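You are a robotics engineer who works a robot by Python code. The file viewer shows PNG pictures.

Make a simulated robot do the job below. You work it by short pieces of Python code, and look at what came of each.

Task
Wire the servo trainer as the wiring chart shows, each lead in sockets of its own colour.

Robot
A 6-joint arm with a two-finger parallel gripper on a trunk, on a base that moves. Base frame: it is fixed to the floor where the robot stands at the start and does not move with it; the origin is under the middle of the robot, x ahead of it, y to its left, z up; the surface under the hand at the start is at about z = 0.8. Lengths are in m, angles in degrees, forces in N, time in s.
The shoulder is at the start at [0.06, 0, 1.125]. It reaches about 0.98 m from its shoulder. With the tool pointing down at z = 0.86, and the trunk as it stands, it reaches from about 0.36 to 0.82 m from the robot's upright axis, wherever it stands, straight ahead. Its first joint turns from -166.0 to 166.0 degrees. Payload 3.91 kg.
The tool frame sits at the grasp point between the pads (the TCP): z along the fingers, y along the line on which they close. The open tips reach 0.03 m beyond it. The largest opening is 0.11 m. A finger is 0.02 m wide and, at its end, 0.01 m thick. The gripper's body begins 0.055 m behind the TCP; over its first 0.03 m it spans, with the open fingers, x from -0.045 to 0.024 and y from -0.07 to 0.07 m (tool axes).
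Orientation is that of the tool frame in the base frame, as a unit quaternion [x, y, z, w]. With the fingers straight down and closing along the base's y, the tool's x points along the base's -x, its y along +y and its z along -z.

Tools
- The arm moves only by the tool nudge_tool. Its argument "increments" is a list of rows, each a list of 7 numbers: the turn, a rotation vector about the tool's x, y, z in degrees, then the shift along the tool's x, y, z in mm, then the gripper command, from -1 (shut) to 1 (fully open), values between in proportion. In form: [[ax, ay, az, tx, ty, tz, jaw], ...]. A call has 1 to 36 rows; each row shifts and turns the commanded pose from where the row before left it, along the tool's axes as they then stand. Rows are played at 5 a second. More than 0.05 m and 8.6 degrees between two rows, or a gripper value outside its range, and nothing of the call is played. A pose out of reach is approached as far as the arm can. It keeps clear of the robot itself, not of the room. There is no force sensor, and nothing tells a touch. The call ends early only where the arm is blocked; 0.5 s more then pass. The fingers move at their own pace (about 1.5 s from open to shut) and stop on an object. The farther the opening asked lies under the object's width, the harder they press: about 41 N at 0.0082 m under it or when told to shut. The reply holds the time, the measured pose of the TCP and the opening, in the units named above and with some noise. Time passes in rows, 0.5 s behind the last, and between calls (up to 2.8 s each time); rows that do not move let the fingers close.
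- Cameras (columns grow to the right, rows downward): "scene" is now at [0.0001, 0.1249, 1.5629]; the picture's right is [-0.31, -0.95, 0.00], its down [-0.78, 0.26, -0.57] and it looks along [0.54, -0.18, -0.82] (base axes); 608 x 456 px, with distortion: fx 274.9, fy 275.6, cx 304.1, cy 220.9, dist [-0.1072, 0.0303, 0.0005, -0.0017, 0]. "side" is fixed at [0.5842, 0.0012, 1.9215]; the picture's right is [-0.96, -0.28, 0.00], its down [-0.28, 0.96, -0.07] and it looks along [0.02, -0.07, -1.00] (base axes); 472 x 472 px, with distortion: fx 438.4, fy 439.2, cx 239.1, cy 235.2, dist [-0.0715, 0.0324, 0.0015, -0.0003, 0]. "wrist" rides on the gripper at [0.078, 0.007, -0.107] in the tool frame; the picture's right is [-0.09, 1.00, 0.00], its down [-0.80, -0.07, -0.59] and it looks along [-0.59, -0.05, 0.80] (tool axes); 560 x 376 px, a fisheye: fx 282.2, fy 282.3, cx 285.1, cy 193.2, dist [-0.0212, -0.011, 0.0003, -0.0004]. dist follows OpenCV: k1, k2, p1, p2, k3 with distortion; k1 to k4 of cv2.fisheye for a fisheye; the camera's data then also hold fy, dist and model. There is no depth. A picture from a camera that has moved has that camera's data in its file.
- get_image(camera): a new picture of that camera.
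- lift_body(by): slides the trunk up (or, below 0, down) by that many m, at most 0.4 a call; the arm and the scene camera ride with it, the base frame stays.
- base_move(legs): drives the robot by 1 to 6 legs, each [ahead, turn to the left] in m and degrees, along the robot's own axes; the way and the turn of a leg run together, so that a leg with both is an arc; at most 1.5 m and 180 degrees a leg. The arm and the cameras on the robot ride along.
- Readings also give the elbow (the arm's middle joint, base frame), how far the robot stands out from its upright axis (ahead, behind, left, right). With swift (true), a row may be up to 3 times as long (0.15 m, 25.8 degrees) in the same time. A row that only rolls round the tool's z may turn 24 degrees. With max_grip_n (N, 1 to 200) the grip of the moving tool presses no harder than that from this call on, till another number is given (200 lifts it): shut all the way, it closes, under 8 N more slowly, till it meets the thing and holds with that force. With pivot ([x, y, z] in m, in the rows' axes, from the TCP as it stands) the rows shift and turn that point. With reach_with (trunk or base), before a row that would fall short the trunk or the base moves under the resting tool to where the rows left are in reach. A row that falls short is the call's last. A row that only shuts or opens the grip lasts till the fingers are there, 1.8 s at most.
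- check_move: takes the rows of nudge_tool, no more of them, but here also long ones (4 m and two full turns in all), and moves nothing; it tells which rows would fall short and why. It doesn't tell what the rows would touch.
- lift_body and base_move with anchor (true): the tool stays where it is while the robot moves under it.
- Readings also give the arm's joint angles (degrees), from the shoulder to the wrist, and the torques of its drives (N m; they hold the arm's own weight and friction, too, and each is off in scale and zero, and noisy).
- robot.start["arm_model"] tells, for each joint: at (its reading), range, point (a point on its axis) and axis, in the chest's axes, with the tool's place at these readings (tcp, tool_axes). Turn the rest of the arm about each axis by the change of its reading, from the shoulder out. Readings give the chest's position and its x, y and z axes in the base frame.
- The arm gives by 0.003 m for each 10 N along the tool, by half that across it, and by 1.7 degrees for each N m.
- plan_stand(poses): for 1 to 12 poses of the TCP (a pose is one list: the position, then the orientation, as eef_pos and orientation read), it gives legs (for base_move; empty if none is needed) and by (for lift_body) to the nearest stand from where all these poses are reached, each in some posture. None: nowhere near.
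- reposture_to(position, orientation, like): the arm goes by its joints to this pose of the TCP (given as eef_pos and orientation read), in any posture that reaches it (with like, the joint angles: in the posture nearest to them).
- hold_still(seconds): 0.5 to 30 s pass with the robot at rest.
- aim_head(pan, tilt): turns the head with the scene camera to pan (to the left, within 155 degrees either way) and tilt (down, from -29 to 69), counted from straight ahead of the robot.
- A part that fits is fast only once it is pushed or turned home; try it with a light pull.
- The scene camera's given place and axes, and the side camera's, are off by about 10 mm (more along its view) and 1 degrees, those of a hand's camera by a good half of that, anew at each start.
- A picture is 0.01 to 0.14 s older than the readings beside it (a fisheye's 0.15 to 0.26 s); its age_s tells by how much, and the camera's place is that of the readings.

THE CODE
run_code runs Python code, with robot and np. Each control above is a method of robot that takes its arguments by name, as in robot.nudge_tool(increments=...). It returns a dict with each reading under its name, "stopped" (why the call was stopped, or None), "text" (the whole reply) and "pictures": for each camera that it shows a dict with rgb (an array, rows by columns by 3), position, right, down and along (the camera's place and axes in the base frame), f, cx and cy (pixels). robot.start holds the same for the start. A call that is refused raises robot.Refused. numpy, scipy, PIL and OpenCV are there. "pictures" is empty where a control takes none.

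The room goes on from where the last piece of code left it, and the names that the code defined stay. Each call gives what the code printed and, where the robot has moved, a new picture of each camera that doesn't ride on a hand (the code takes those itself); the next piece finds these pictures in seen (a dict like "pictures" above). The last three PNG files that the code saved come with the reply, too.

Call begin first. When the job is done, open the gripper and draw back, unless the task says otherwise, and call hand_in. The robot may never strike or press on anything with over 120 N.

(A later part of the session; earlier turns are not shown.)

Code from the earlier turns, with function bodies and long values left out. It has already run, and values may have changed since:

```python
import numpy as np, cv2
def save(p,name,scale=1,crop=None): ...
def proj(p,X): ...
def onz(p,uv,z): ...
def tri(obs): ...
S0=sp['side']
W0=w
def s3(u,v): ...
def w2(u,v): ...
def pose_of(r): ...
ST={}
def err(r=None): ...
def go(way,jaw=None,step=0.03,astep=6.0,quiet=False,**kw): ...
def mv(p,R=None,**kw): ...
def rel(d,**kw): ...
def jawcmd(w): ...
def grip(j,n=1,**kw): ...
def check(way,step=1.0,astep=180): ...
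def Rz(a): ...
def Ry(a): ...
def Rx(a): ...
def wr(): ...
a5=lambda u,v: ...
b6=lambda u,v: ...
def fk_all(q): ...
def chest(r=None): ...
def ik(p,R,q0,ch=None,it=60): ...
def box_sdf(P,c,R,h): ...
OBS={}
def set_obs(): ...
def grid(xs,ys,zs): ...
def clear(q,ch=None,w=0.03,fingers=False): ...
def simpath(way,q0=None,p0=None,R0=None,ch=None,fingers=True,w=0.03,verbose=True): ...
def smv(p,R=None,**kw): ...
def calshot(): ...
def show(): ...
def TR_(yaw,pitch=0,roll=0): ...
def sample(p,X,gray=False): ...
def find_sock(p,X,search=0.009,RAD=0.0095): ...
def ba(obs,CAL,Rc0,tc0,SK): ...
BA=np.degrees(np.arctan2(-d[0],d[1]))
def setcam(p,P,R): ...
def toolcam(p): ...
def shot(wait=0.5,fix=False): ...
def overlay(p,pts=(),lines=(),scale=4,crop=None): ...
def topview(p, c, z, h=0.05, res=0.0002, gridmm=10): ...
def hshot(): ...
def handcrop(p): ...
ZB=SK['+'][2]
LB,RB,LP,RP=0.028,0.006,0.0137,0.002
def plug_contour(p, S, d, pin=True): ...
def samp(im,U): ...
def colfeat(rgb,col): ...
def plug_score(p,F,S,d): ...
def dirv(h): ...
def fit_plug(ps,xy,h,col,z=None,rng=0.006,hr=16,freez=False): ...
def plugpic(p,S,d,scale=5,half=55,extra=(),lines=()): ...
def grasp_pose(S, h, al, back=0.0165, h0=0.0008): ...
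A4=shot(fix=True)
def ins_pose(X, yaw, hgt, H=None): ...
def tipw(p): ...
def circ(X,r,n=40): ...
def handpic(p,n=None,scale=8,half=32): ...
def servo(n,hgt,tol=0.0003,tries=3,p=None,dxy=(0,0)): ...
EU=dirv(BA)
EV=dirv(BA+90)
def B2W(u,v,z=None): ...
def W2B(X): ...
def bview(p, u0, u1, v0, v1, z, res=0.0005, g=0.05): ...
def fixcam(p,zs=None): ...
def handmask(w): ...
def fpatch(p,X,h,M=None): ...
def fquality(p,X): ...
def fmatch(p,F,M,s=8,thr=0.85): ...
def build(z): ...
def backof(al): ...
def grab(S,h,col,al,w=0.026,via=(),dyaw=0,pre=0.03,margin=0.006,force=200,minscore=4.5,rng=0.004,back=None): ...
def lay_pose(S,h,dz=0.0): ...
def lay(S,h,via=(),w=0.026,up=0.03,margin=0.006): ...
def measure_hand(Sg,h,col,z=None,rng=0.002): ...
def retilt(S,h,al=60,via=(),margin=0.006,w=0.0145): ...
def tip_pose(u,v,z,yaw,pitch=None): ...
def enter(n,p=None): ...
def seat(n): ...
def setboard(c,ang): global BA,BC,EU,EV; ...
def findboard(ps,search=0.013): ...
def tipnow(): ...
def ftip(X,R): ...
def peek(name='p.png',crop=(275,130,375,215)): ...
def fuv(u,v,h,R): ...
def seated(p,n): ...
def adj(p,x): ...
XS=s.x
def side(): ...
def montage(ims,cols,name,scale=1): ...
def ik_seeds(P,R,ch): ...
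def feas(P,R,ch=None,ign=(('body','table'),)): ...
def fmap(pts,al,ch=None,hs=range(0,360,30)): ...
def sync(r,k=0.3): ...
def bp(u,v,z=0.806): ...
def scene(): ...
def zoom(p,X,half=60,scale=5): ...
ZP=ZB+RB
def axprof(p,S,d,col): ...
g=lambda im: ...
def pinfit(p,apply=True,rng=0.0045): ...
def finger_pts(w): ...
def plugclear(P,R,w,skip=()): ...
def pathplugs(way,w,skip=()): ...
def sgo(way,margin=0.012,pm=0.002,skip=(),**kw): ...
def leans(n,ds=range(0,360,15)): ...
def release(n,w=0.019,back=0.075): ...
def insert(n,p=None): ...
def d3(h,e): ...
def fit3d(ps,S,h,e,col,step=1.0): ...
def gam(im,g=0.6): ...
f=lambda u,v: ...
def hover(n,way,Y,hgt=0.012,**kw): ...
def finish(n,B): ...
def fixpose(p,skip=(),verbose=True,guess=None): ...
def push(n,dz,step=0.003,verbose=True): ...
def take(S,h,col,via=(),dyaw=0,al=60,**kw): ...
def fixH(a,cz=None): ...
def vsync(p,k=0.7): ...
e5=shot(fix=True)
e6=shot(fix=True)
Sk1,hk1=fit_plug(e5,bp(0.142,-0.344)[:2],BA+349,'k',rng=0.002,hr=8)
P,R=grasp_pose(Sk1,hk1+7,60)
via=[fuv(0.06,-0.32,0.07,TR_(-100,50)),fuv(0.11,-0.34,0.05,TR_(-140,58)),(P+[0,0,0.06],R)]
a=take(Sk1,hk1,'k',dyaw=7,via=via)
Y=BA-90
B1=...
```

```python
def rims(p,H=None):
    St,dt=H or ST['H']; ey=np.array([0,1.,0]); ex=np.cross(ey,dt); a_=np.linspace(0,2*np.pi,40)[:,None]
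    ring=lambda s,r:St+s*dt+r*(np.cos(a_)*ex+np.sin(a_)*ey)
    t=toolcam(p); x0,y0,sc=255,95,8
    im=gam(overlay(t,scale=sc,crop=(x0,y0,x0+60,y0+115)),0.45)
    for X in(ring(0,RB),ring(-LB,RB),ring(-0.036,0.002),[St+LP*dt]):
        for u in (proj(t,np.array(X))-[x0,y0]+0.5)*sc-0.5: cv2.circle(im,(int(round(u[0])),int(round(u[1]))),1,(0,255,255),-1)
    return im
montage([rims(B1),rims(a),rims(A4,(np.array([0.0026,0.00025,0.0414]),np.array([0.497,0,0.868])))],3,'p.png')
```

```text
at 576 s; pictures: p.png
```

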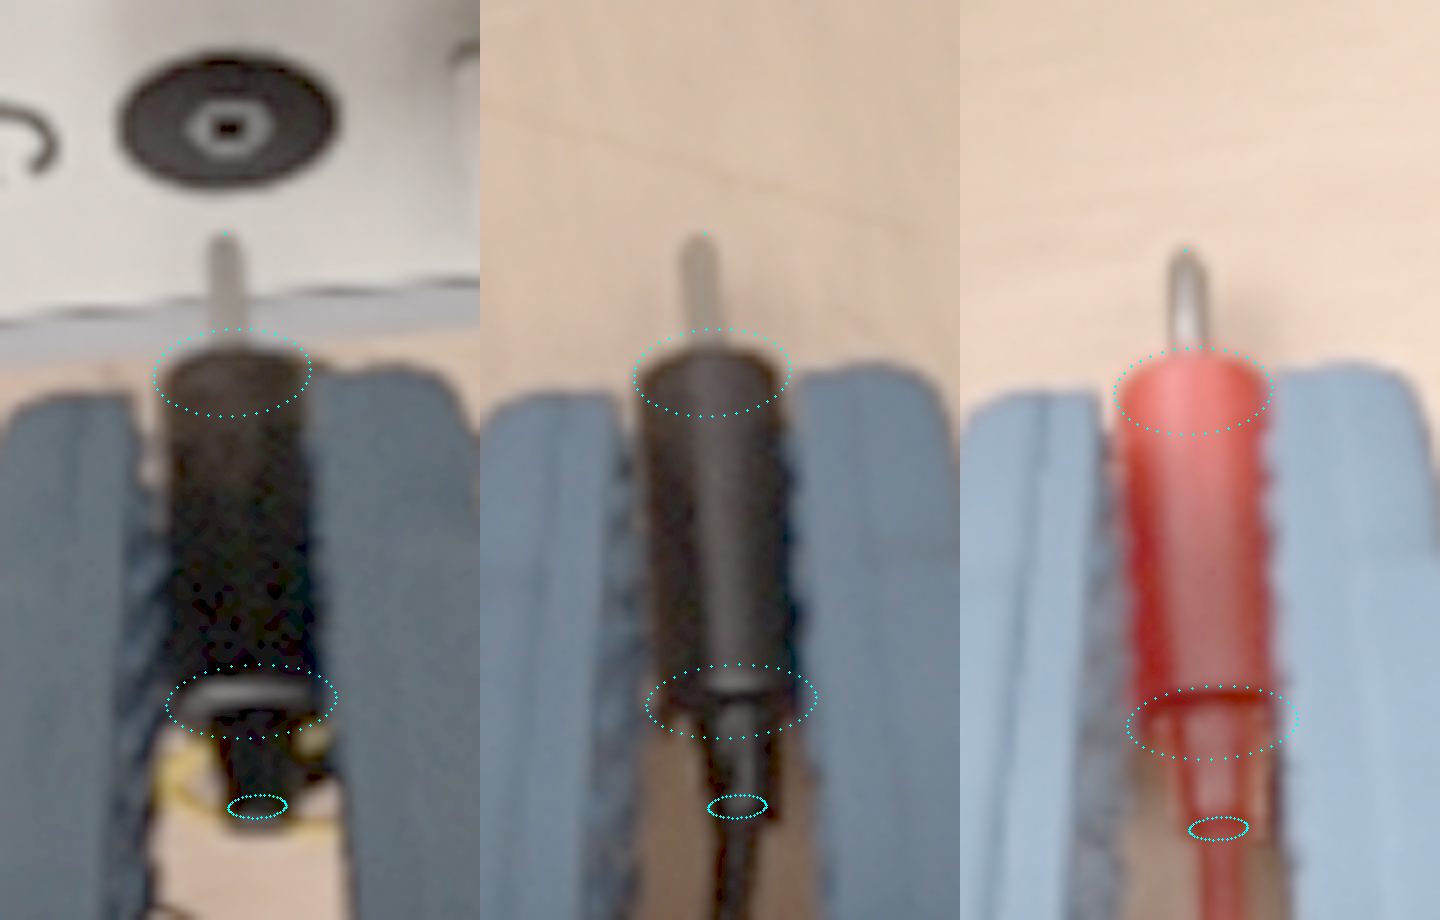

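```python
def pitchH(deg,p):
    St,dt=ST['H']; c=St-0.014*dt; d=Ry(deg)@dt; ST['H']=(c+0.014*d,d); pinfit(p); print('  H',ST['H'])
pitchH(2.0,B1)
B1=hover('Gg',[],Y)
if finish('Gg',B1):
    sgo([fuv(-0.01,-0.2,0.13,TR_(-82,-10)),fuv(0.11,-0.33,0.08,TR_(-120,15))])
    c3=shot(fix=True)
    save(bview(c3,0.04,0.2,-0.40,-0.24,0.806,0.0003,0.02),'a.png')
```

```text
pin: along -0.6 mm (contrast 51), across 0.10 (32)
  H (array([0.0036, 0.0003, 0.0421]), array([0.5307, 0.    , 0.8476]))
at [ 0.6395 -0.1679  0.9017] err mm [ 0.8  0.4 -1.4] deg [ 0.11  0.06 -0.  ] open 0.0109 q [4.4, 38.9, 0.0, 121.3, -66.3, 35.1, 144.0]
  fix 6 sockets 20 labels; dP [-0.26 -0.63 -0.68] dR [ 0.03 -0.09  0.1 ] rms 0.06
  pin: along 0.0 mm (contrast 55), across 0.10 (27)
tip [-0.1 -0.5 11.1] tq [0.58, -19.57, -0.81, -4.24, -0.15, 0.62, -0.14]
  tip-socket mm [-0.06 -0.54 11.14] lag [-0.26 -0.63 -0.68]
  tip-socket mm [0.17 0.51 1.69] lag [-0.09 -0.15 -0.98]
  tip-socket mm [ 0.27 -0.51  2.44] lag [ 0.17 -0.65 -0.54]
  push: tip [ 0.22 -0.79 -4.16] lag [ 0.2 -0.8 -0.2] 25 tq2 -19.16
  push: tip [ 0.2  -0.8  -9.04] lag [ 0.1 -0.7  0.8] 25 tq2 -17.63
  push: tip [  0.2   -0.8  -14.04] lag [ 0.1 -0.6  1.8] 24 tq2 -16.65
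  push: tip [  0.21  -0.81 -14.74] lag [ 0.  -0.6  3.1] 24 tq2 -15.0
  push: tip [  0.23  -0.85 -14.74] lag [-0.  -0.4  5. ] 24 tq2 -12.94
seated Gg
opening 0.019
  back: lag [ 0.1 -0.  -0.6] 24 tq [  0.64 -18.98  -4.11  -0.2    0.62]
  back: lag [-0.1  0.4 -1. ] 26 tq [  0.73 -18.52  -4.41  -0.23   0.63]
  back: lag [-0.1 -0.1 -1.4] 27 tq [  0.88 -18.54  -4.71  -0.24   0.61]
  back: lag [-0.8 -0.2 -1.6] 27 tq [  0.97 -17.71  -4.93  -0.3    0.55]
at [ 0.7984 -0.2979  0.948 ] err mm [-1.4 -0.2 -0.8] deg [0.09 0.16 0.35] open 0.019 q [30.7, 51.3, 0.0, 76.9, 19.0, 52.1, 83.7]
  fix 9 sockets 22 labels; dP [-0.5   0.09 -0.52] dR [ 0.14 -0.1   0.02] rms 0.06
at 595 s; pictures: scene, side, p.png, a.png
```

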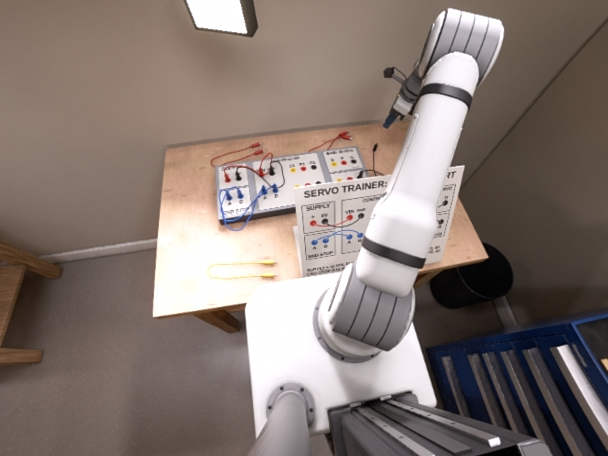

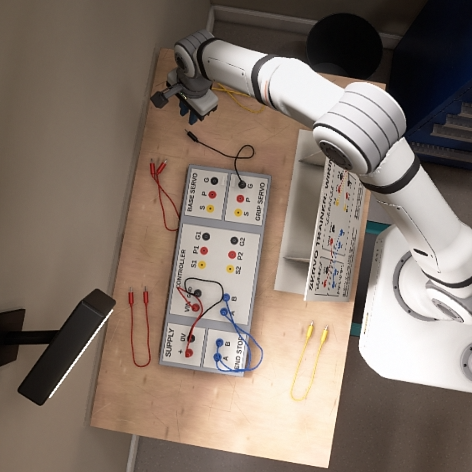

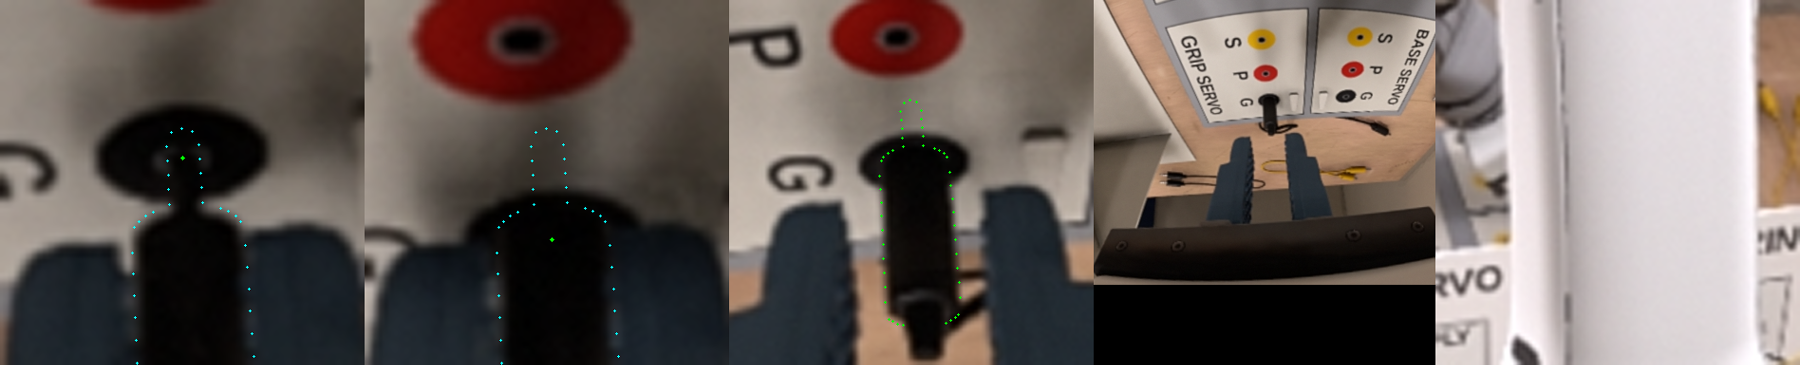

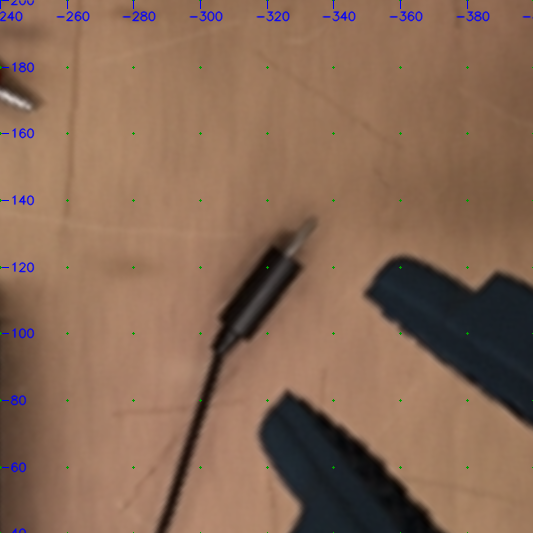

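```python
Sk2,hk2=fit_plug(c3,bp(0.123,-0.326)[:2],BA+323,'k',rng=0.002,hr=8)
for al in(0,15,25):
    for dy in(5,10,14,18):
        P,R=grasp_pose(Sk2,hk2+dy,al,backof(al)); q,ok=ik(P,R,[27,55,0,80,5,35,160]); print(al,dy,ok,np.round(q))
```

```text
plug shoulder [ 0.8167 -0.2853  0.806 ] heading 332.4 score 11.8
0 5 False [ 24.  62.   0.  74.   0.  44. 172.]
0 10 False [ 25.  62.   0.  74.   0.  44. 172.]
0 14 False [ 25.  62.   0.  74.   0.  44. 172.]
0 18 True [ 25.  62.   0.  74.   0.  44. 171.]
15 5 False [ 24.  56.   0.  89.  -4.  19. 172.]
15 10 False [ 25.  56.   0.  89.   1.  19. 172.]
15 14 True [ 25.  56.   0.  89.   4.  19. 171.]
15 18 True [ 26.  57.   0.  89.   7.  20. 163.]
25 5 False [ 24.  55.   0.  97. -29.   4. 172.]
25 10 False [ 25.  55.   0.  97.   6.   4. 172.]
25 14 True [ 26.  55.   0.  97.  33.   4. 142.]
25 18 True [ 26.  55.   0.  96.  47.   6. 123.]
at 595 s; pictures: none, as the robot has not moved
```

```python
P,R=grasp_pose(Sk2,hk2+17,15)
a=take(Sk2,hk2,'k',al=15,dyaw=17,w=0.032,via=[fuv(0.11,-0.32,0.04,TR_(-160,15))])
Sx=bp(0.10,-0.30); hx=BA+45
print(feas(*grasp_pose(Sx,hx,60)))
a=retilt(Sx,hx,via=[(ST['p']+[0,0,0.008],ST['R']),lay_pose(bp(0.115,-0.31),BA+5,0.01)],margin=0.004)
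s_,y_,c_=pinfit(a); montage([gam(ST['pics'][0]),rims(a)[:800:2,::2]],2,'p.png'); print(ST['H'])
```

```text
fix 1 sockets 5 labels; dP [ 1.05  0.69 -0.39] dR [ 0.17  0.08 -0.14] rms 0.04
  plug shoulder [ 0.8175 -0.2852  0.806 ] heading 333.2 score 9.2
  plug shoulder [ 0.8176 -0.2865  0.806 ] heading 332.2 score 6.0
opening 0.0105
  fix 1 sockets 2 labels; dP [ 1.61  0.01 -0.7 ] dR [-0.03 -0.02 -0.01] rms 0.02
  plug shoulder [ 0.8175 -0.286   0.806 ] heading 341.3 score 3.3
  in tool [0.0134 0.0039 0.0308] [0.9658 0.0003 0.2592] corner z 0.8007 moved mm [-1.5 -3.4  0. ]
((0.032, 'fore', 'chart'), array([43.1668, 69.1226,  0.    , 81.8313, 74.0914, 64.2295, 32.6112]))
opening 0.0145
  plug shoulder [ 0.7879 -0.264   0.806 ] heading 53.1 score 6.9
opening 0.0107
  fix 10 sockets 17 labels; dP [ 1.09  0.94 -0.74] dR [0.08 0.32 0.  ] rms 0.1
  plug shoulder [ 0.7884 -0.2645  0.806 ] heading 50.8 score 7.0
  in tool [0.0024 0.0006 0.0418] [0.5019 0.0014 0.8649] corner z 0.8012 back 0.0164 moved mm [ 0.1 -0.2  0. ]
  pin: along 0.7 mm (contrast 37), across 0.05 (29)
(array([0.0028, 0.0003, 0.0426]), array([0.5019, 0.    , 0.8649]))
at 611 s; pictures: scene, side, g.png, p.png
```

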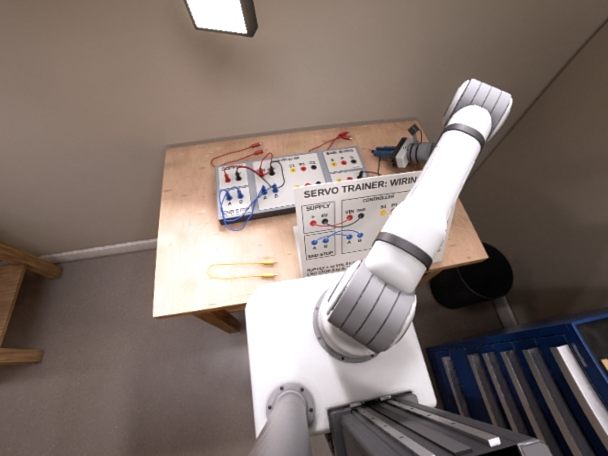

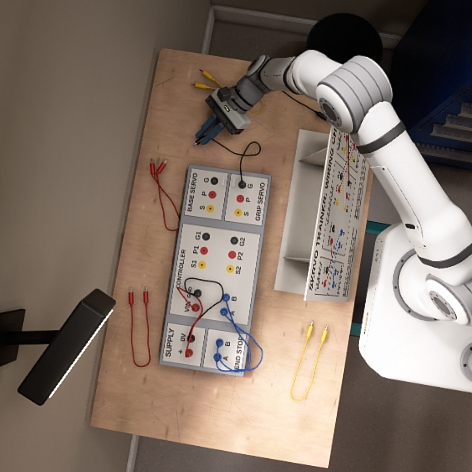

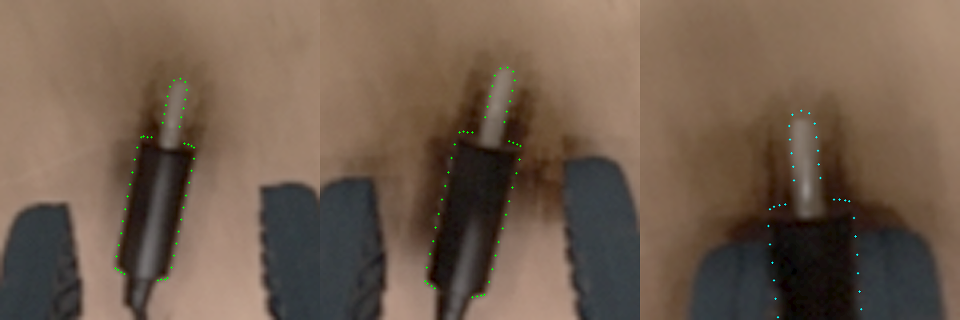

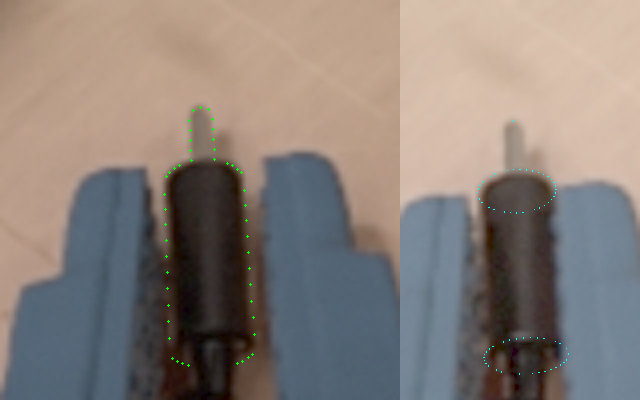

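```python
if s_>0.0005: pitchH(2.2*s_*1000,a)
rel([0,0,0.03],quiet=True)
Y=BA-90
B1=hover('G1',[tip_pose(0.15,-0.29,ZB+0.01,-115,35),tip_pose(0.165,-0.24,ZB+0.012,-85,0),tip_pose(0.16,-0.15,ZB+0.012,Y),tip_pose(0.13,-0.07,ZB+0.012,Y)],Y)
```

```text
pin: along -0.5 mm (contrast 38), across 0.10 (28)
  H (array([0.0029, 0.0003, 0.042 ]), array([0.525 , 0.    , 0.8511]))
at [ 0.6882 -0.0204  0.9033] err mm [ 0.8 -0.8  0.5] deg [0.22 0.11 0.24] open 0.0001 q [-11.9, 44.2, 0.0, 107.3, -46.9, 44.9, 138.2]
  fix 8 sockets 20 labels; dP [ 0.15 -1.64  0.35] dR [ 0.15 -0.1   0.22] rms 0.1
  pin: along -2.5 mm (contrast 41), across -0.95 (-1)
tip [ 0.4 -1.6 12.4] tq [-0.06, -21.01, -0.76, -5.45, -0.21, 0.62, -0.07]
at 620 s; pictures: scene, side, p.png
```

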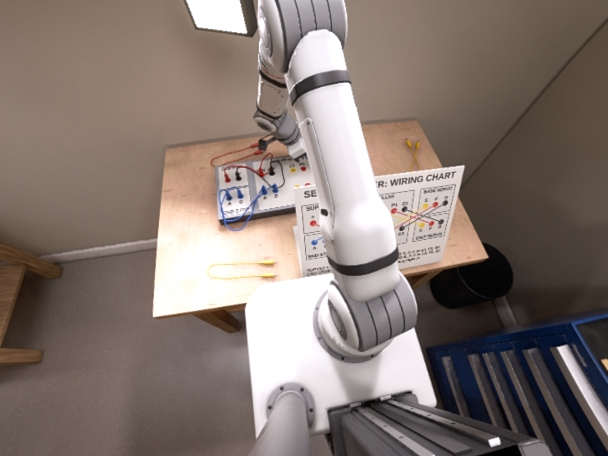

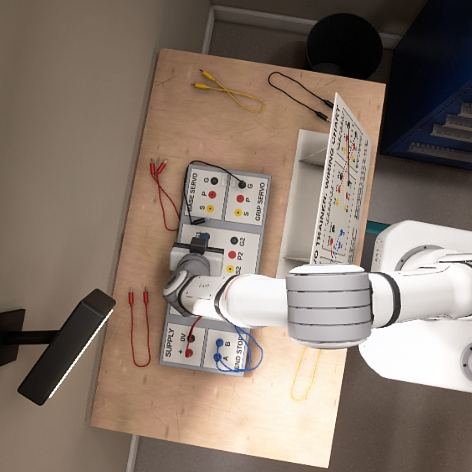

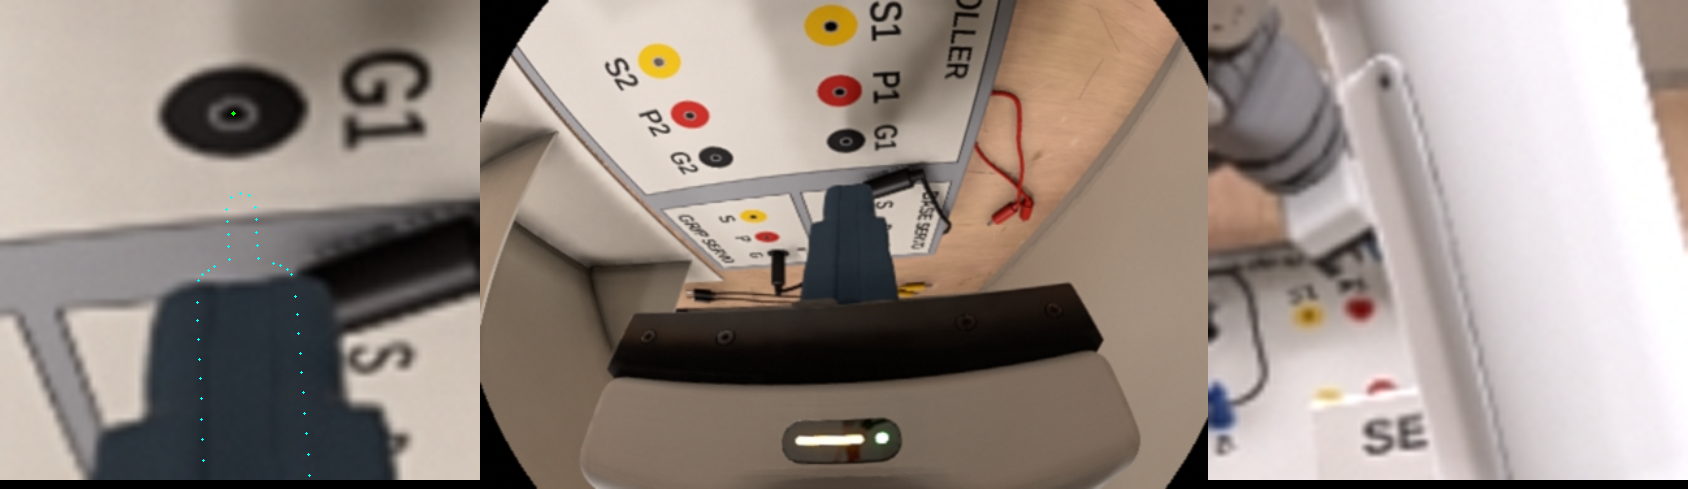

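```python
sgo([fuv(0.035,-0.06,0.09,TR_(-82,-20)),fuv(0.07,-0.12,0.09,TR_(0,0)),fuv(0.09,-0.14,0.07,TR_(10,5))],jaw=jawcmd(0.06))
c3=shot(); findboard([c3],0.006); fixpose(c3)
print(seated(c3,'Gg'))
montage([bview(c3,-0.06,0.14,-0.29,-0.04,ZP,0.0003,0.02),c3],2,'p.png')
```

```text
at [ 0.7596 -0.1057  0.9395] err mm [ 1.  -0.2 -0.2] deg [ 0.07  0.19 -0.12] open 0.06 q [8.9, 45.1, 0.0, 90.3, -1.3, 49.7, -11.6]
board from 6 rms 0.16 shift mm [ 4.8 -4.1 -0. ] turn -1.39
  fix 6 sockets 21 labels; dP [-0.03  0.14 -0.75] dR [ 0.04 -0.06  0.02] rms 0.09
(np.float64(9.0), 34.6)
at 624 s; pictures: scene, side, p.png
```

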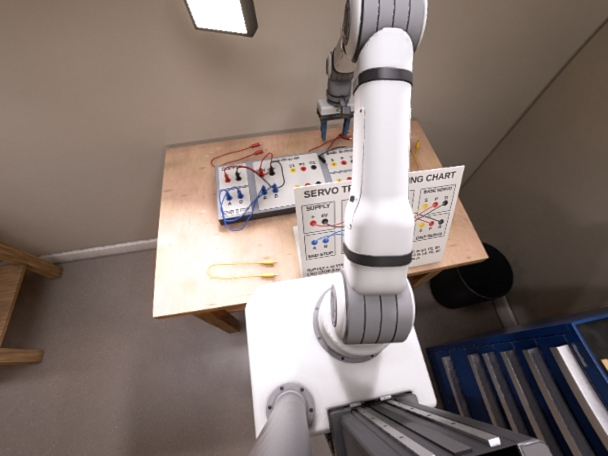

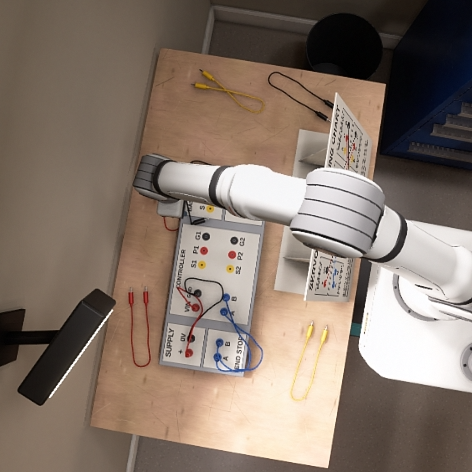

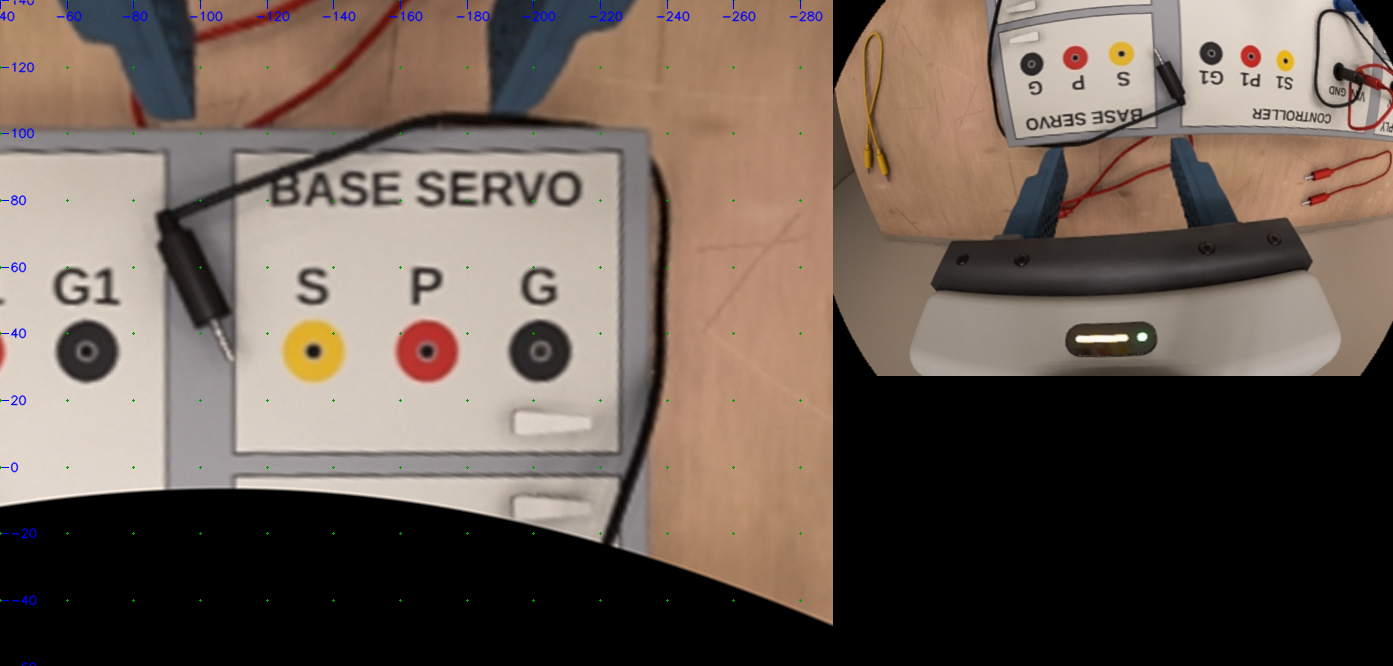

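```python
Sk,hk=fit_plug(c3,bp(0.044,-0.102)[:2],BA+205,'k',z=ZP,rng=0.002,hr=8)
a=take(Sk,hk,'k',al=15,w=0.026)
R=TR_(BA+110-180,10)
sgo([lay_pose(Sk+0.01*EU-0.015*EV,hk,0.025),fuv(0.09,-0.17,0.07,R),fuv(0.11,-0.215,0.13,R),fuv(0.11,-0.215,0.19,R)],step=0.012,margin=0.008)
w1=shot(fix=True); print(w1['r']['joint torques'])
montage([zoom(side(),bp(0.05,-0.2),50,5),w1,zoom(scene(),bp(0.05,-0.2,0.9),50,5)],3,'p.png')
```

```text
plug shoulder [ 0.705  -0.0767  0.8458] heading 213.9 score 11.3
  fix 9 sockets 19 labels; dP [ 0.31  0.18 -0.72] dR [-0.16  0.21  0.38] rms 0.07
  plug shoulder [ 0.7051 -0.0769  0.8458] heading 214.4 score 10.7
  plug shoulder [ 0.705  -0.0768  0.8458] heading 214.1 score 10.0
opening 0.011
  fix 9 sockets 14 labels; dP [ 0.83  0.25 -1.29] dR [-0.2   0.25  0.16] rms 0.08
  plug shoulder [ 0.7058 -0.0769  0.8458] heading 213.6 score 8.5
  in tool [0.0135 0.0002 0.0309] [ 0.9645 -0.0002  0.2643] corner z 0.8405 moved mm [ 0.8 -0.1  0. ]
at [ 0.7905 -0.1807  1.0599] err mm [0.8 0.2 0.5] deg [-0.28  0.3  -0.03] open 0.0109 q [18.4, 41.9, 0.0, 75.5, 7.7, 69.5, 46.0]
  fix 5 sockets 19 labels; dP [ 0.78  0.59 -0.68] dR [0.02 0.02 0.16] rms 0.05
[0.59, -23.74, -0.65, -8.45, 0.15, 0.27, -0.07]
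at 638 s; pictures: scene, side, g.png, p.png
```

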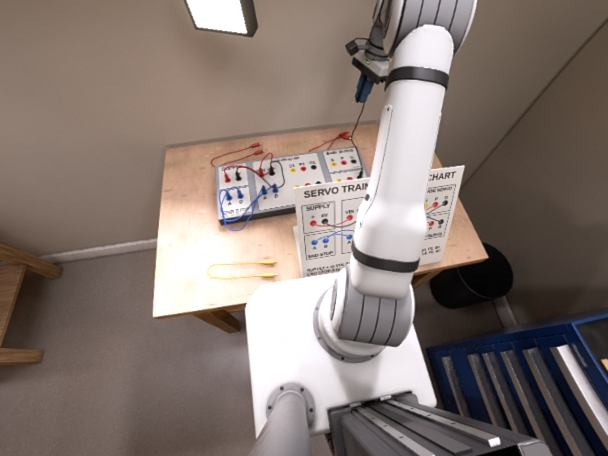

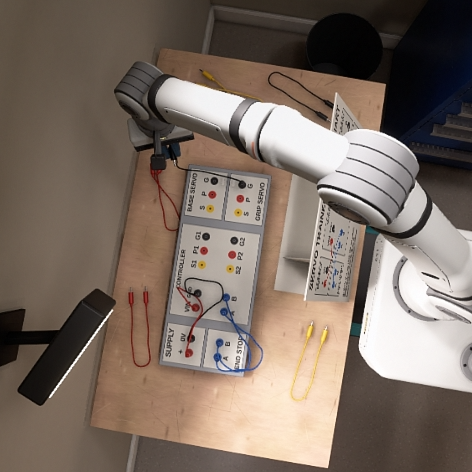

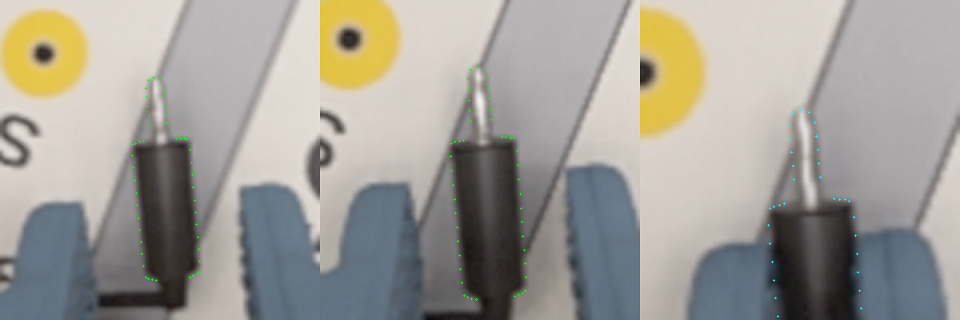

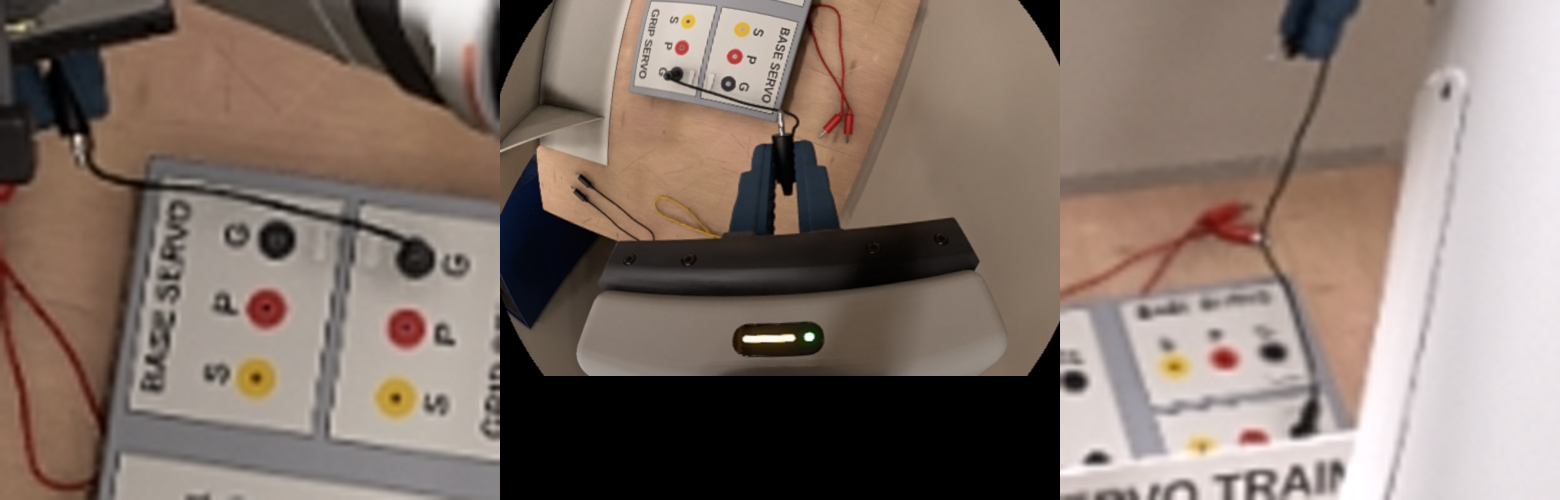

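```python
Sx=bp(0.078,-0.05,ZP); hx=BA+100
a=retilt(Sx,hx,via=[fuv(0.09,-0.18,0.16,R),fuv(0.08,-0.12,0.09,R)],margin=0.004)
s_,y_,c_=pinfit(a); print(ST['H'])
montage([gam(ST['pics'][0]),rims(a)[:800:2,::2],zoom(side(),bp(0.05,-0.17),50,4)],3,'p.png')
```

```text
opening 0.0149
  plug shoulder [ 0.7342 -0.0147  0.8458] heading 101.5 score 6.8
opening 0.0107
  fix 6 sockets 21 labels; dP [-1.01  0.26 -1.08] dR [0.23 0.26 0.3 ] rms 0.08
  plug shoulder [ 0.7288 -0.0132  0.8458] heading 105.4 score 6.7
  in tool [0.0036 0.0006 0.0445] [0.4954 0.0008 0.8687] corner z 0.8412 back 0.0194 moved mm [-1.1  3.   0. ]
  pin: along 0.2 mm (contrast 66), across 0.10 (53)
(array([0.0038, 0.0003, 0.0449]), array([0.4954, 0.    , 0.8687]))
at 646 s; pictures: scene, side, p.png
```

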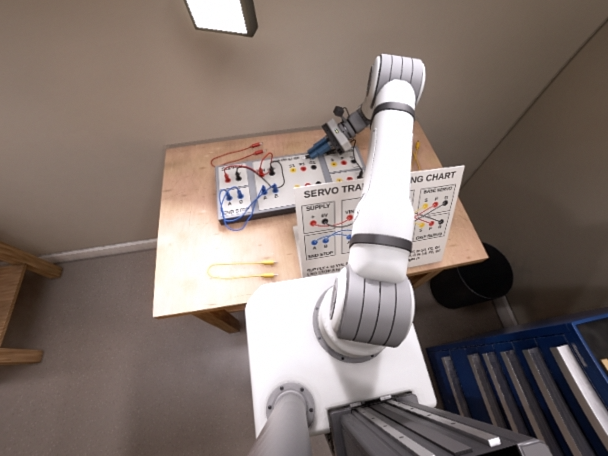

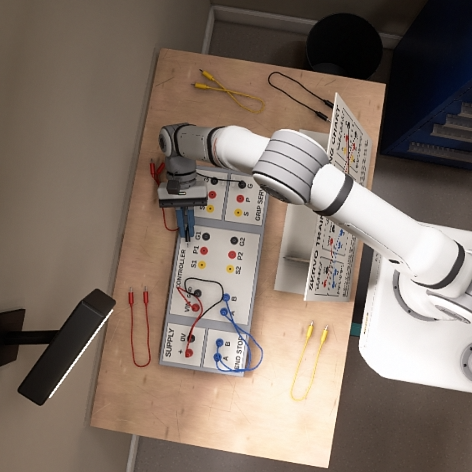

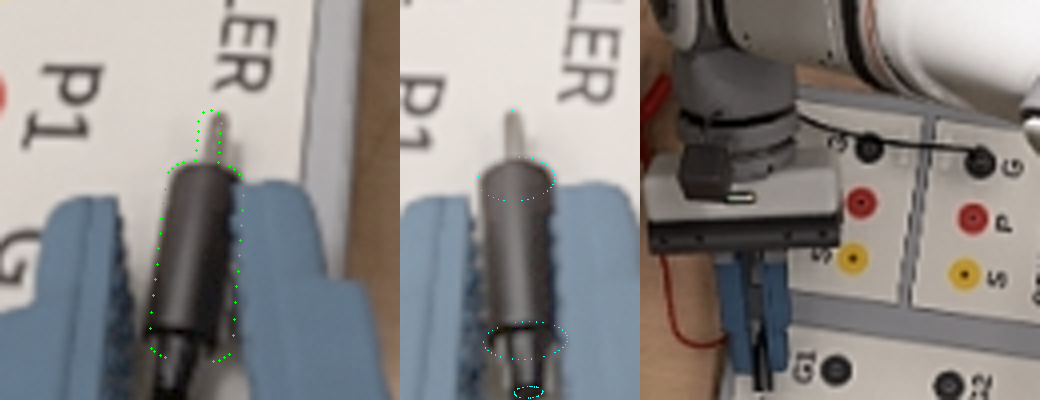

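```python
_hover=hover
def hover(n,way,Y,**kw):
    B=_hover(n,way,Y,**kw)
    if not 0.009<B['r']['opening']<0.0125: raise RuntimeError('plug lost')
    return B
rel([0,0,0.03],quiet=True)
Y=BA-90
B1=hover('G1',[tip_pose(0.07,-0.055,ZB+0.04,-78,15),tip_pose(0.05,-0.064,ZB+0.03,Y)],Y)
```

```text
at [ 0.6879 -0.0204  0.9058] err mm [ 0.8 -0.5 -0.6] deg [-0.05  0.02  0.22] open 0.0107 q [-11.4, 43.3, 0.0, 107.8, -45.3, 43.6, 136.2]
  fix 8 sockets 18 labels; dP [-1.15 -0.42  0.03] dR [ 0.08 -0.18  0.5 ] rms 0.09
  pin: along 0.2 mm (contrast 54), across -0.15 (34)
tip [-0.7 -0.4 11.9] tq [0.61, -21.28, -1.02, -5.07, -0.28, 0.53, -0.08]
at 652 s; pictures: scene, side, p.png
```

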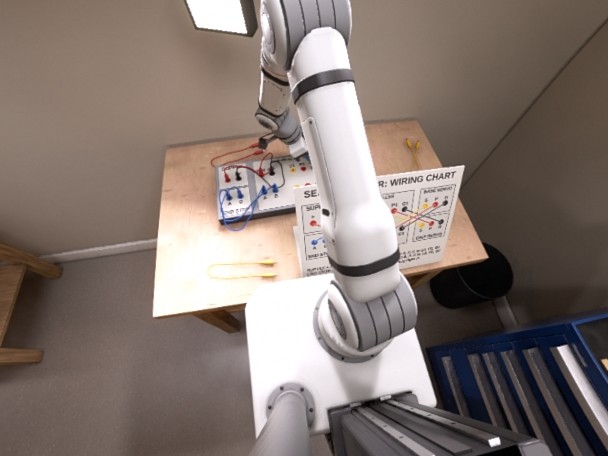

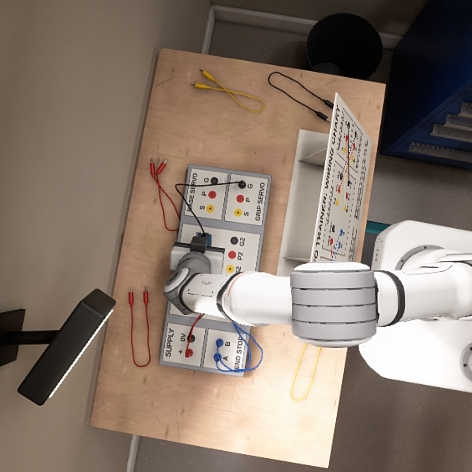

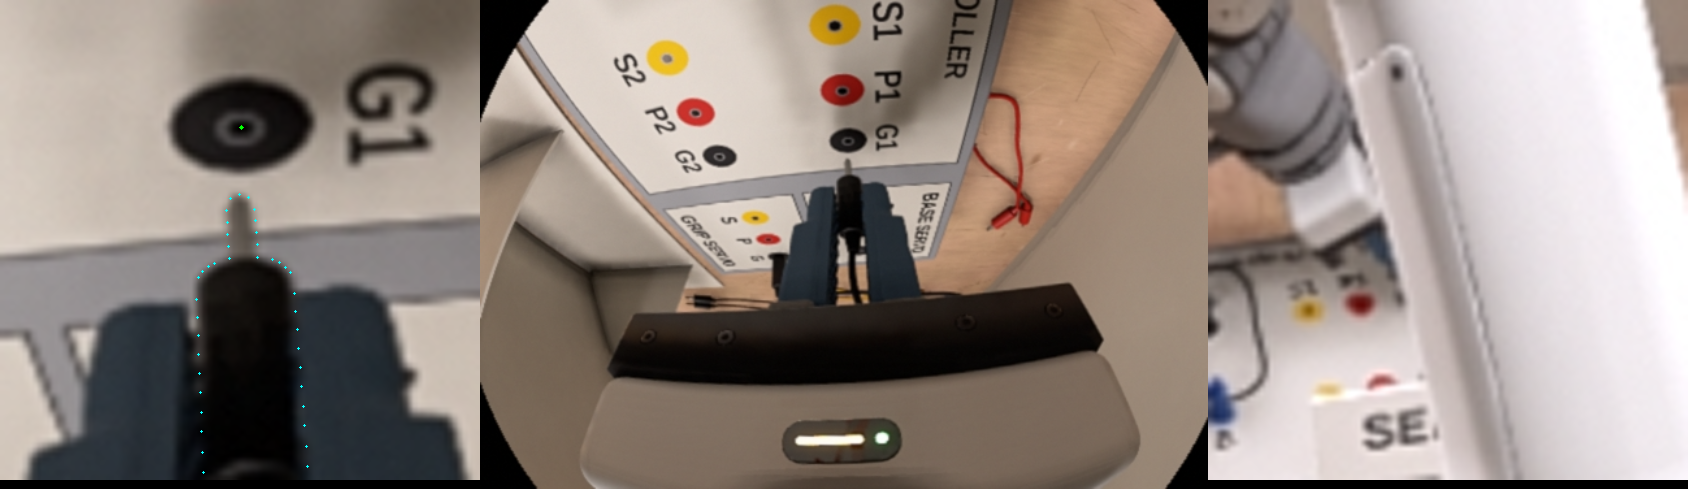

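```python
if finish('G1',B1):
    VS=[]
    sgo([fuv(0.02,-0.04,0.14,TR_(-60,-10)),fuv(0.0,-0.13,0.13,TR_(-40,0))],jaw=jawcmd(0.07)); VS.append(shot())
    sgo([fuv(-0.01,-0.27,0.10,TR_(-70,20))]); VS.append(shot())
    findboard(VS,0.006)
    for p in VS: fixpose(p); print(seated(p,'Gg'),seated(p,'G1'))
    sgo([fuv(-0.05,-0.42,0.10,TR_(-20,0)),fuv(-0.09,-0.49,0.04,TR_(0,8))]); c3=shot(fix=True)
    montage([VS[0],VS[1],bview(c3,-0.26,-0.04,-0.56,-0.37,0.803,0.0005,0.02)],3,'a.png')
```

```text
tip-socket mm [-0.72 -0.38 11.94] lag [-1.15 -0.42  0.03]
  tip-socket mm [-0.4   0.25  1.57] lag [-1.53 -0.17 -0.4 ]
  tip-socket mm [-0.36  0.27  1.54] lag [-1.88  0.11 -0.86]
  push: tip [ 0.2  -0.08 -3.34] lag [-1.3 -0.   0.2] 26 tq2 -21.25
  push: tip [ 0.2  -0.11 -7.86] lag [-1.3 -0.   1.7] 23 tq2 -19.83
  push: tip [  0.19  -0.1  -13.22] lag [-1.4  0.1  2.3] 24 tq2 -18.52
  push: tip [  0.19  -0.09 -14.09] lag [-1.4  0.1  3.4] 23 tq2 -17.27
  push: tip [  0.2   -0.13 -14.1 ] lag [-1.5  0.3  5.3] 22 tq2 -14.85
seated G1
opening 0.0187
  back: lag [-2.1  0.5 -0.8] 22 tq [  0.63 -21.25  -5.41  -0.29   0.54]
  back: lag [-2.2  0.8 -0.5] 26 tq [  0.66 -21.08  -5.44  -0.28   0.51]
  back: lag [-1.9  0.7 -0.7] 26 tq [  0.72 -20.92  -5.7   -0.29   0.5 ]
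  back: lag [-1.8  0.8 -0.5] 26 tq [  0.77 -20.65  -5.75  -0.31   0.48]
at [ 0.6658 -0.1078  0.9994] err mm [ 0.2  1.2 -0.4] deg [ 0.07 -0.15  0.12] open 0.0701 q [10.2, 27.4, 0.0, 112.4, 0.1, 40.2, 35.9]
at [ 0.6799 -0.2576  0.969 ] err mm [-0.6  1.   1. ] deg [ 0.06  0.24 -0.19] open 0.0701 q [31.7, 41.5, 0.0, 94.2, 16.2, 60.0, 34.8]
board from 11 rms 0.28 shift mm [ 5.3 -4.6 -0. ] turn -1.52
  fix 8 sockets 27 labels; dP [ 0.05 -0.38 -1.38] dR [ 0.06 -0.14  0.11] rms 0.08
(np.float64(-0.8), 31.8) (np.float64(-1.8), 34.6)
  fix 3 sockets 14 labels; dP [-0.73 -0.01 -1.01] dR [ 0.08 -0.05 -0.18] rms 0.08
(np.float64(-2.2), 42.4) (np.float64(9.8), 0.1)
at [ 0.6348 -0.4788  0.9095] err mm [-0.1  0.2 -0. ] deg [-0.13  0.26 -0.22] open 0.0701 q [46.1, 51.6, 0.0, 82.7, -6.8, 52.3, -35.2]
  fix 1 sockets 0 labels; dP [ 0.34 -0.69 -0.95] dR [-0.13 -0.01 -0.26] rms 0.01
at 675 s; pictures: scene, side, p.png, a.png
```

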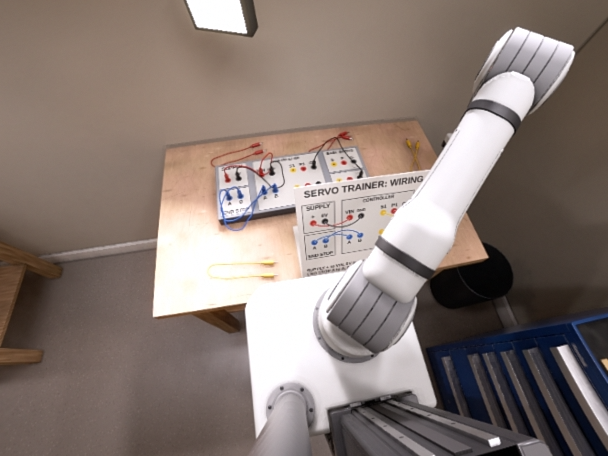

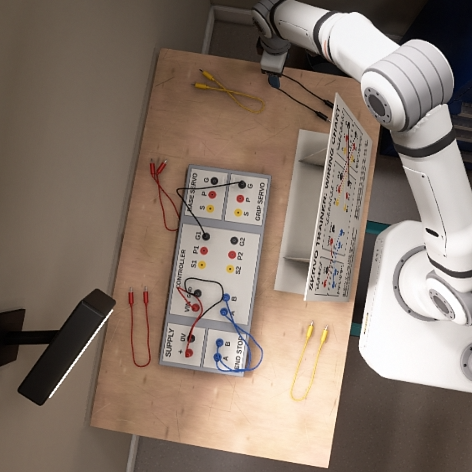

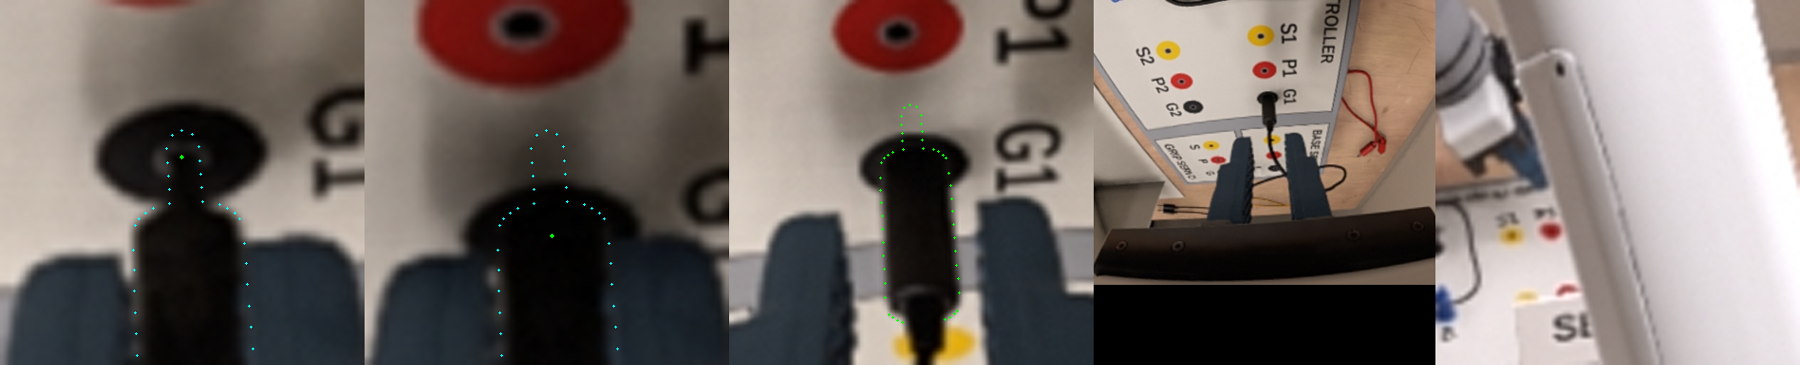

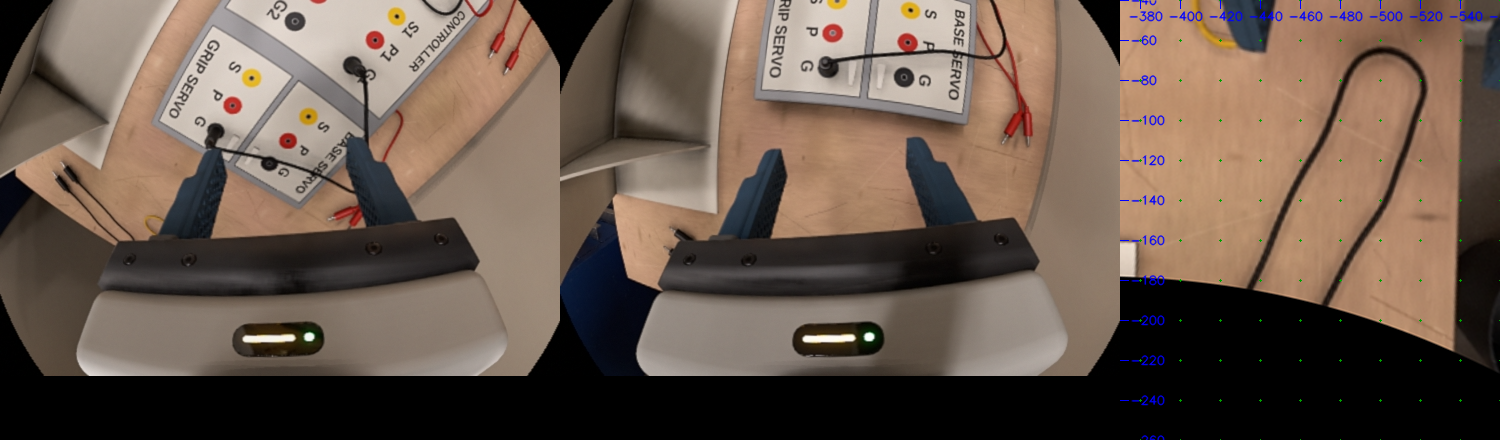

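```python
sd=side()
g1_=onz(sd,s3(738,268),0.806)[0]; g2_=onz(sd,s3(757,229),0.806)[0]; print(W2B(g1_),W2B(g2_))
for g in(g1_,g2_):
    for al in(60,50,40,30,20):
        print(al,[ (lambda f: f and (f[0],np.round(f[1][3:])))(feas(*grasp_pose(g,BA+h,al))) for h in(155,165)])
```

```text
[-0.2252 -0.4092] [-0.2375 -0.4463]
60 [((0.033, 'fore', 'chart'), array([ 68., -19.,  95., -13.])), ((0.047, 'fore', 'chart'), array([ 73., -25.,  91., -16.]))]
50 [((0.037, 'fore', 'chart'), array([ 77., -17.,  83., -13.])), ((0.046, 'fore', 'chart'), array([ 81., -23.,  79., -16.]))]
40 [((0.033, 'fore', 'chart'), array([ 86., -16.,  70., -13.])), ((0.036, 'cam', 'chart'), array([ 89., -21.,  67., -17.]))]
30 [((0.019, 'cam', 'chart'), array([ 94., -15.,  58., -14.])), ((0.014, 'cam', 'chart'), array([ 96., -20.,  55., -18.]))]
20 [((-0.005, 'cam', 'chart'), array([102., -13.,  45., -17.])), ((-0.005, 'cam', 'chart'), array([103., -17.,  43., -21.]))]
60 [((0.021, 'fore', 'chart'), array([ 62., -22.,  98., -16.])), ((0.033, 'fore', 'chart'), array([ 67., -27.,  93., -19.]))]
50 [((0.035, 'fore', 'chart'), array([ 71., -20.,  86., -16.])), ((0.037, 'fore', 'chart'), array([ 76., -25.,  81., -19.]))]
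40 [((0.036, 'fore', 'chart'), array([ 81., -18.,  73., -16.])), ((0.033, 'fore', 'chart'), array([ 84., -23.,  69., -20.]))]
30 [((0.026, 'cam', 'chart'), array([ 89., -16.,  60., -17.])), ((0.023, 'fore', 'chart'), array([ 92., -21.,  57., -21.]))]
20 [((0.014, 'cam', 'chart'), array([ 97., -14.,  47., -20.])), ((0.01, 'fore', 'chart'), array([ 99., -18.,  45., -25.]))]
at 675 s; pictures: none, as the robot has not moved
```

```python
P0,R0=pose_of(robot.start); W0c=setcam(dict(W0),P0,R0); S0c=adj(S0,XS)
TRc,r1=tri([(S0c,s3(768,188)),(W0c,w2(75,461))]); TLc,r2=tri([(S0c,s3(673,810)),(W0c,w2(672,346))]); print(TRc,r1,TLc,r2)
c,Ro,h=OBS['chart']; print(box_sdf(np.array([TRc,TLc]),c,Ro,h))
Sk=bp(-0.227,-0.409); hk=BA+156
P,R=grasp_pose(Sk,hk,60)
via=[fuv(-0.12,-0.46,0.04,TR_(-15,40)),(P+[0.04,-0.015,0.045],R)]
simpath(via+[(P+[0,0,0.03],R),(P,R)])
```

```text
[ 0.5027 -0.3793  1.0653] [array([ 0.1, -0. ]), array([0.1, 0.1])] [0.451  0.0347 1.0662] [array([-0.,  0.]), array([-0.1,  0. ])]
[ 0.0015 -0.0017]
  sim ok True maxjump 6.5 q [ 44.  74.   0.  69. -20.  95. -14.] [(0.004, 'fing', 'table', 3), (0.018, 'body', 'table', 3), (0.033, 'fore', 'chart', 3), (0.05, 'upper', 'chart', 1)]
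at 675 s; pictures: none, as the robot has not moved
```

```python
a=take(Sk,hk,'k',via=via,rng=0.008)
if a['nob']<5: fixH(a)
montage([rims(a)[:800:2,::2]],1,'a.png')
rel([0.01,0,0.04],quiet=True)
sgo([tip_pose(-0.12,-0.43,ZB+0.08,-15,50),tip_pose(-0.10,-0.43,ZB+0.2,-20,30),tip_pose(-0.11,-0.42,ZB+0.36,-30,5)],step=0.012,margin=0.008)
robot.hold_still(seconds=1.5)
d1=side(); w1=shot()
montage([zoom(d1,bp(-0.05,-0.40),80,3),cv2.resize(w1['rgb'][0:250,130:430],None,fx=2,fy=2,interpolation=cv2.INTER_CUBIC)],3,'p.png')
```

```text
no landmarks seen
  plug shoulder [ 0.4831 -0.4211  0.806 ] heading 162.8 score 10.7
  plug shoulder [ 0.4823 -0.4213  0.806 ] heading 161.6 score 10.2
opening 0.0105
  no landmarks seen
  plug shoulder [ 0.4835 -0.421   0.806 ] heading 158.4 score 6.0
  in tool [0.0018 0.0007 0.041 ] [ 0.5   -0.     0.866] corner z 0.8013 moved mm [1.2 0.3 0. ]
  pin: along 0.8 mm (contrast 32), across -0.10 (33)
  reading dz 0.5 camera reading dz 0.2 corner 0.8013
  pin: along 0.3 mm (contrast 31), across -0.15 (33)
  H (array([0.0022, 0.0002, 0.0424]), array([0.5  , 0.   , 0.866]))
at [ 0.6114 -0.4202  1.2527] err mm [-0.8 -0.4 -0.4] deg [0.03 0.21 0.18] open 0.0105 q [44.5, 23.9, 0.0, 74.5, -0.9, 86.5, -8.4]
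at 693 s; pictures: scene, side, g.png, a.png, p.png
```

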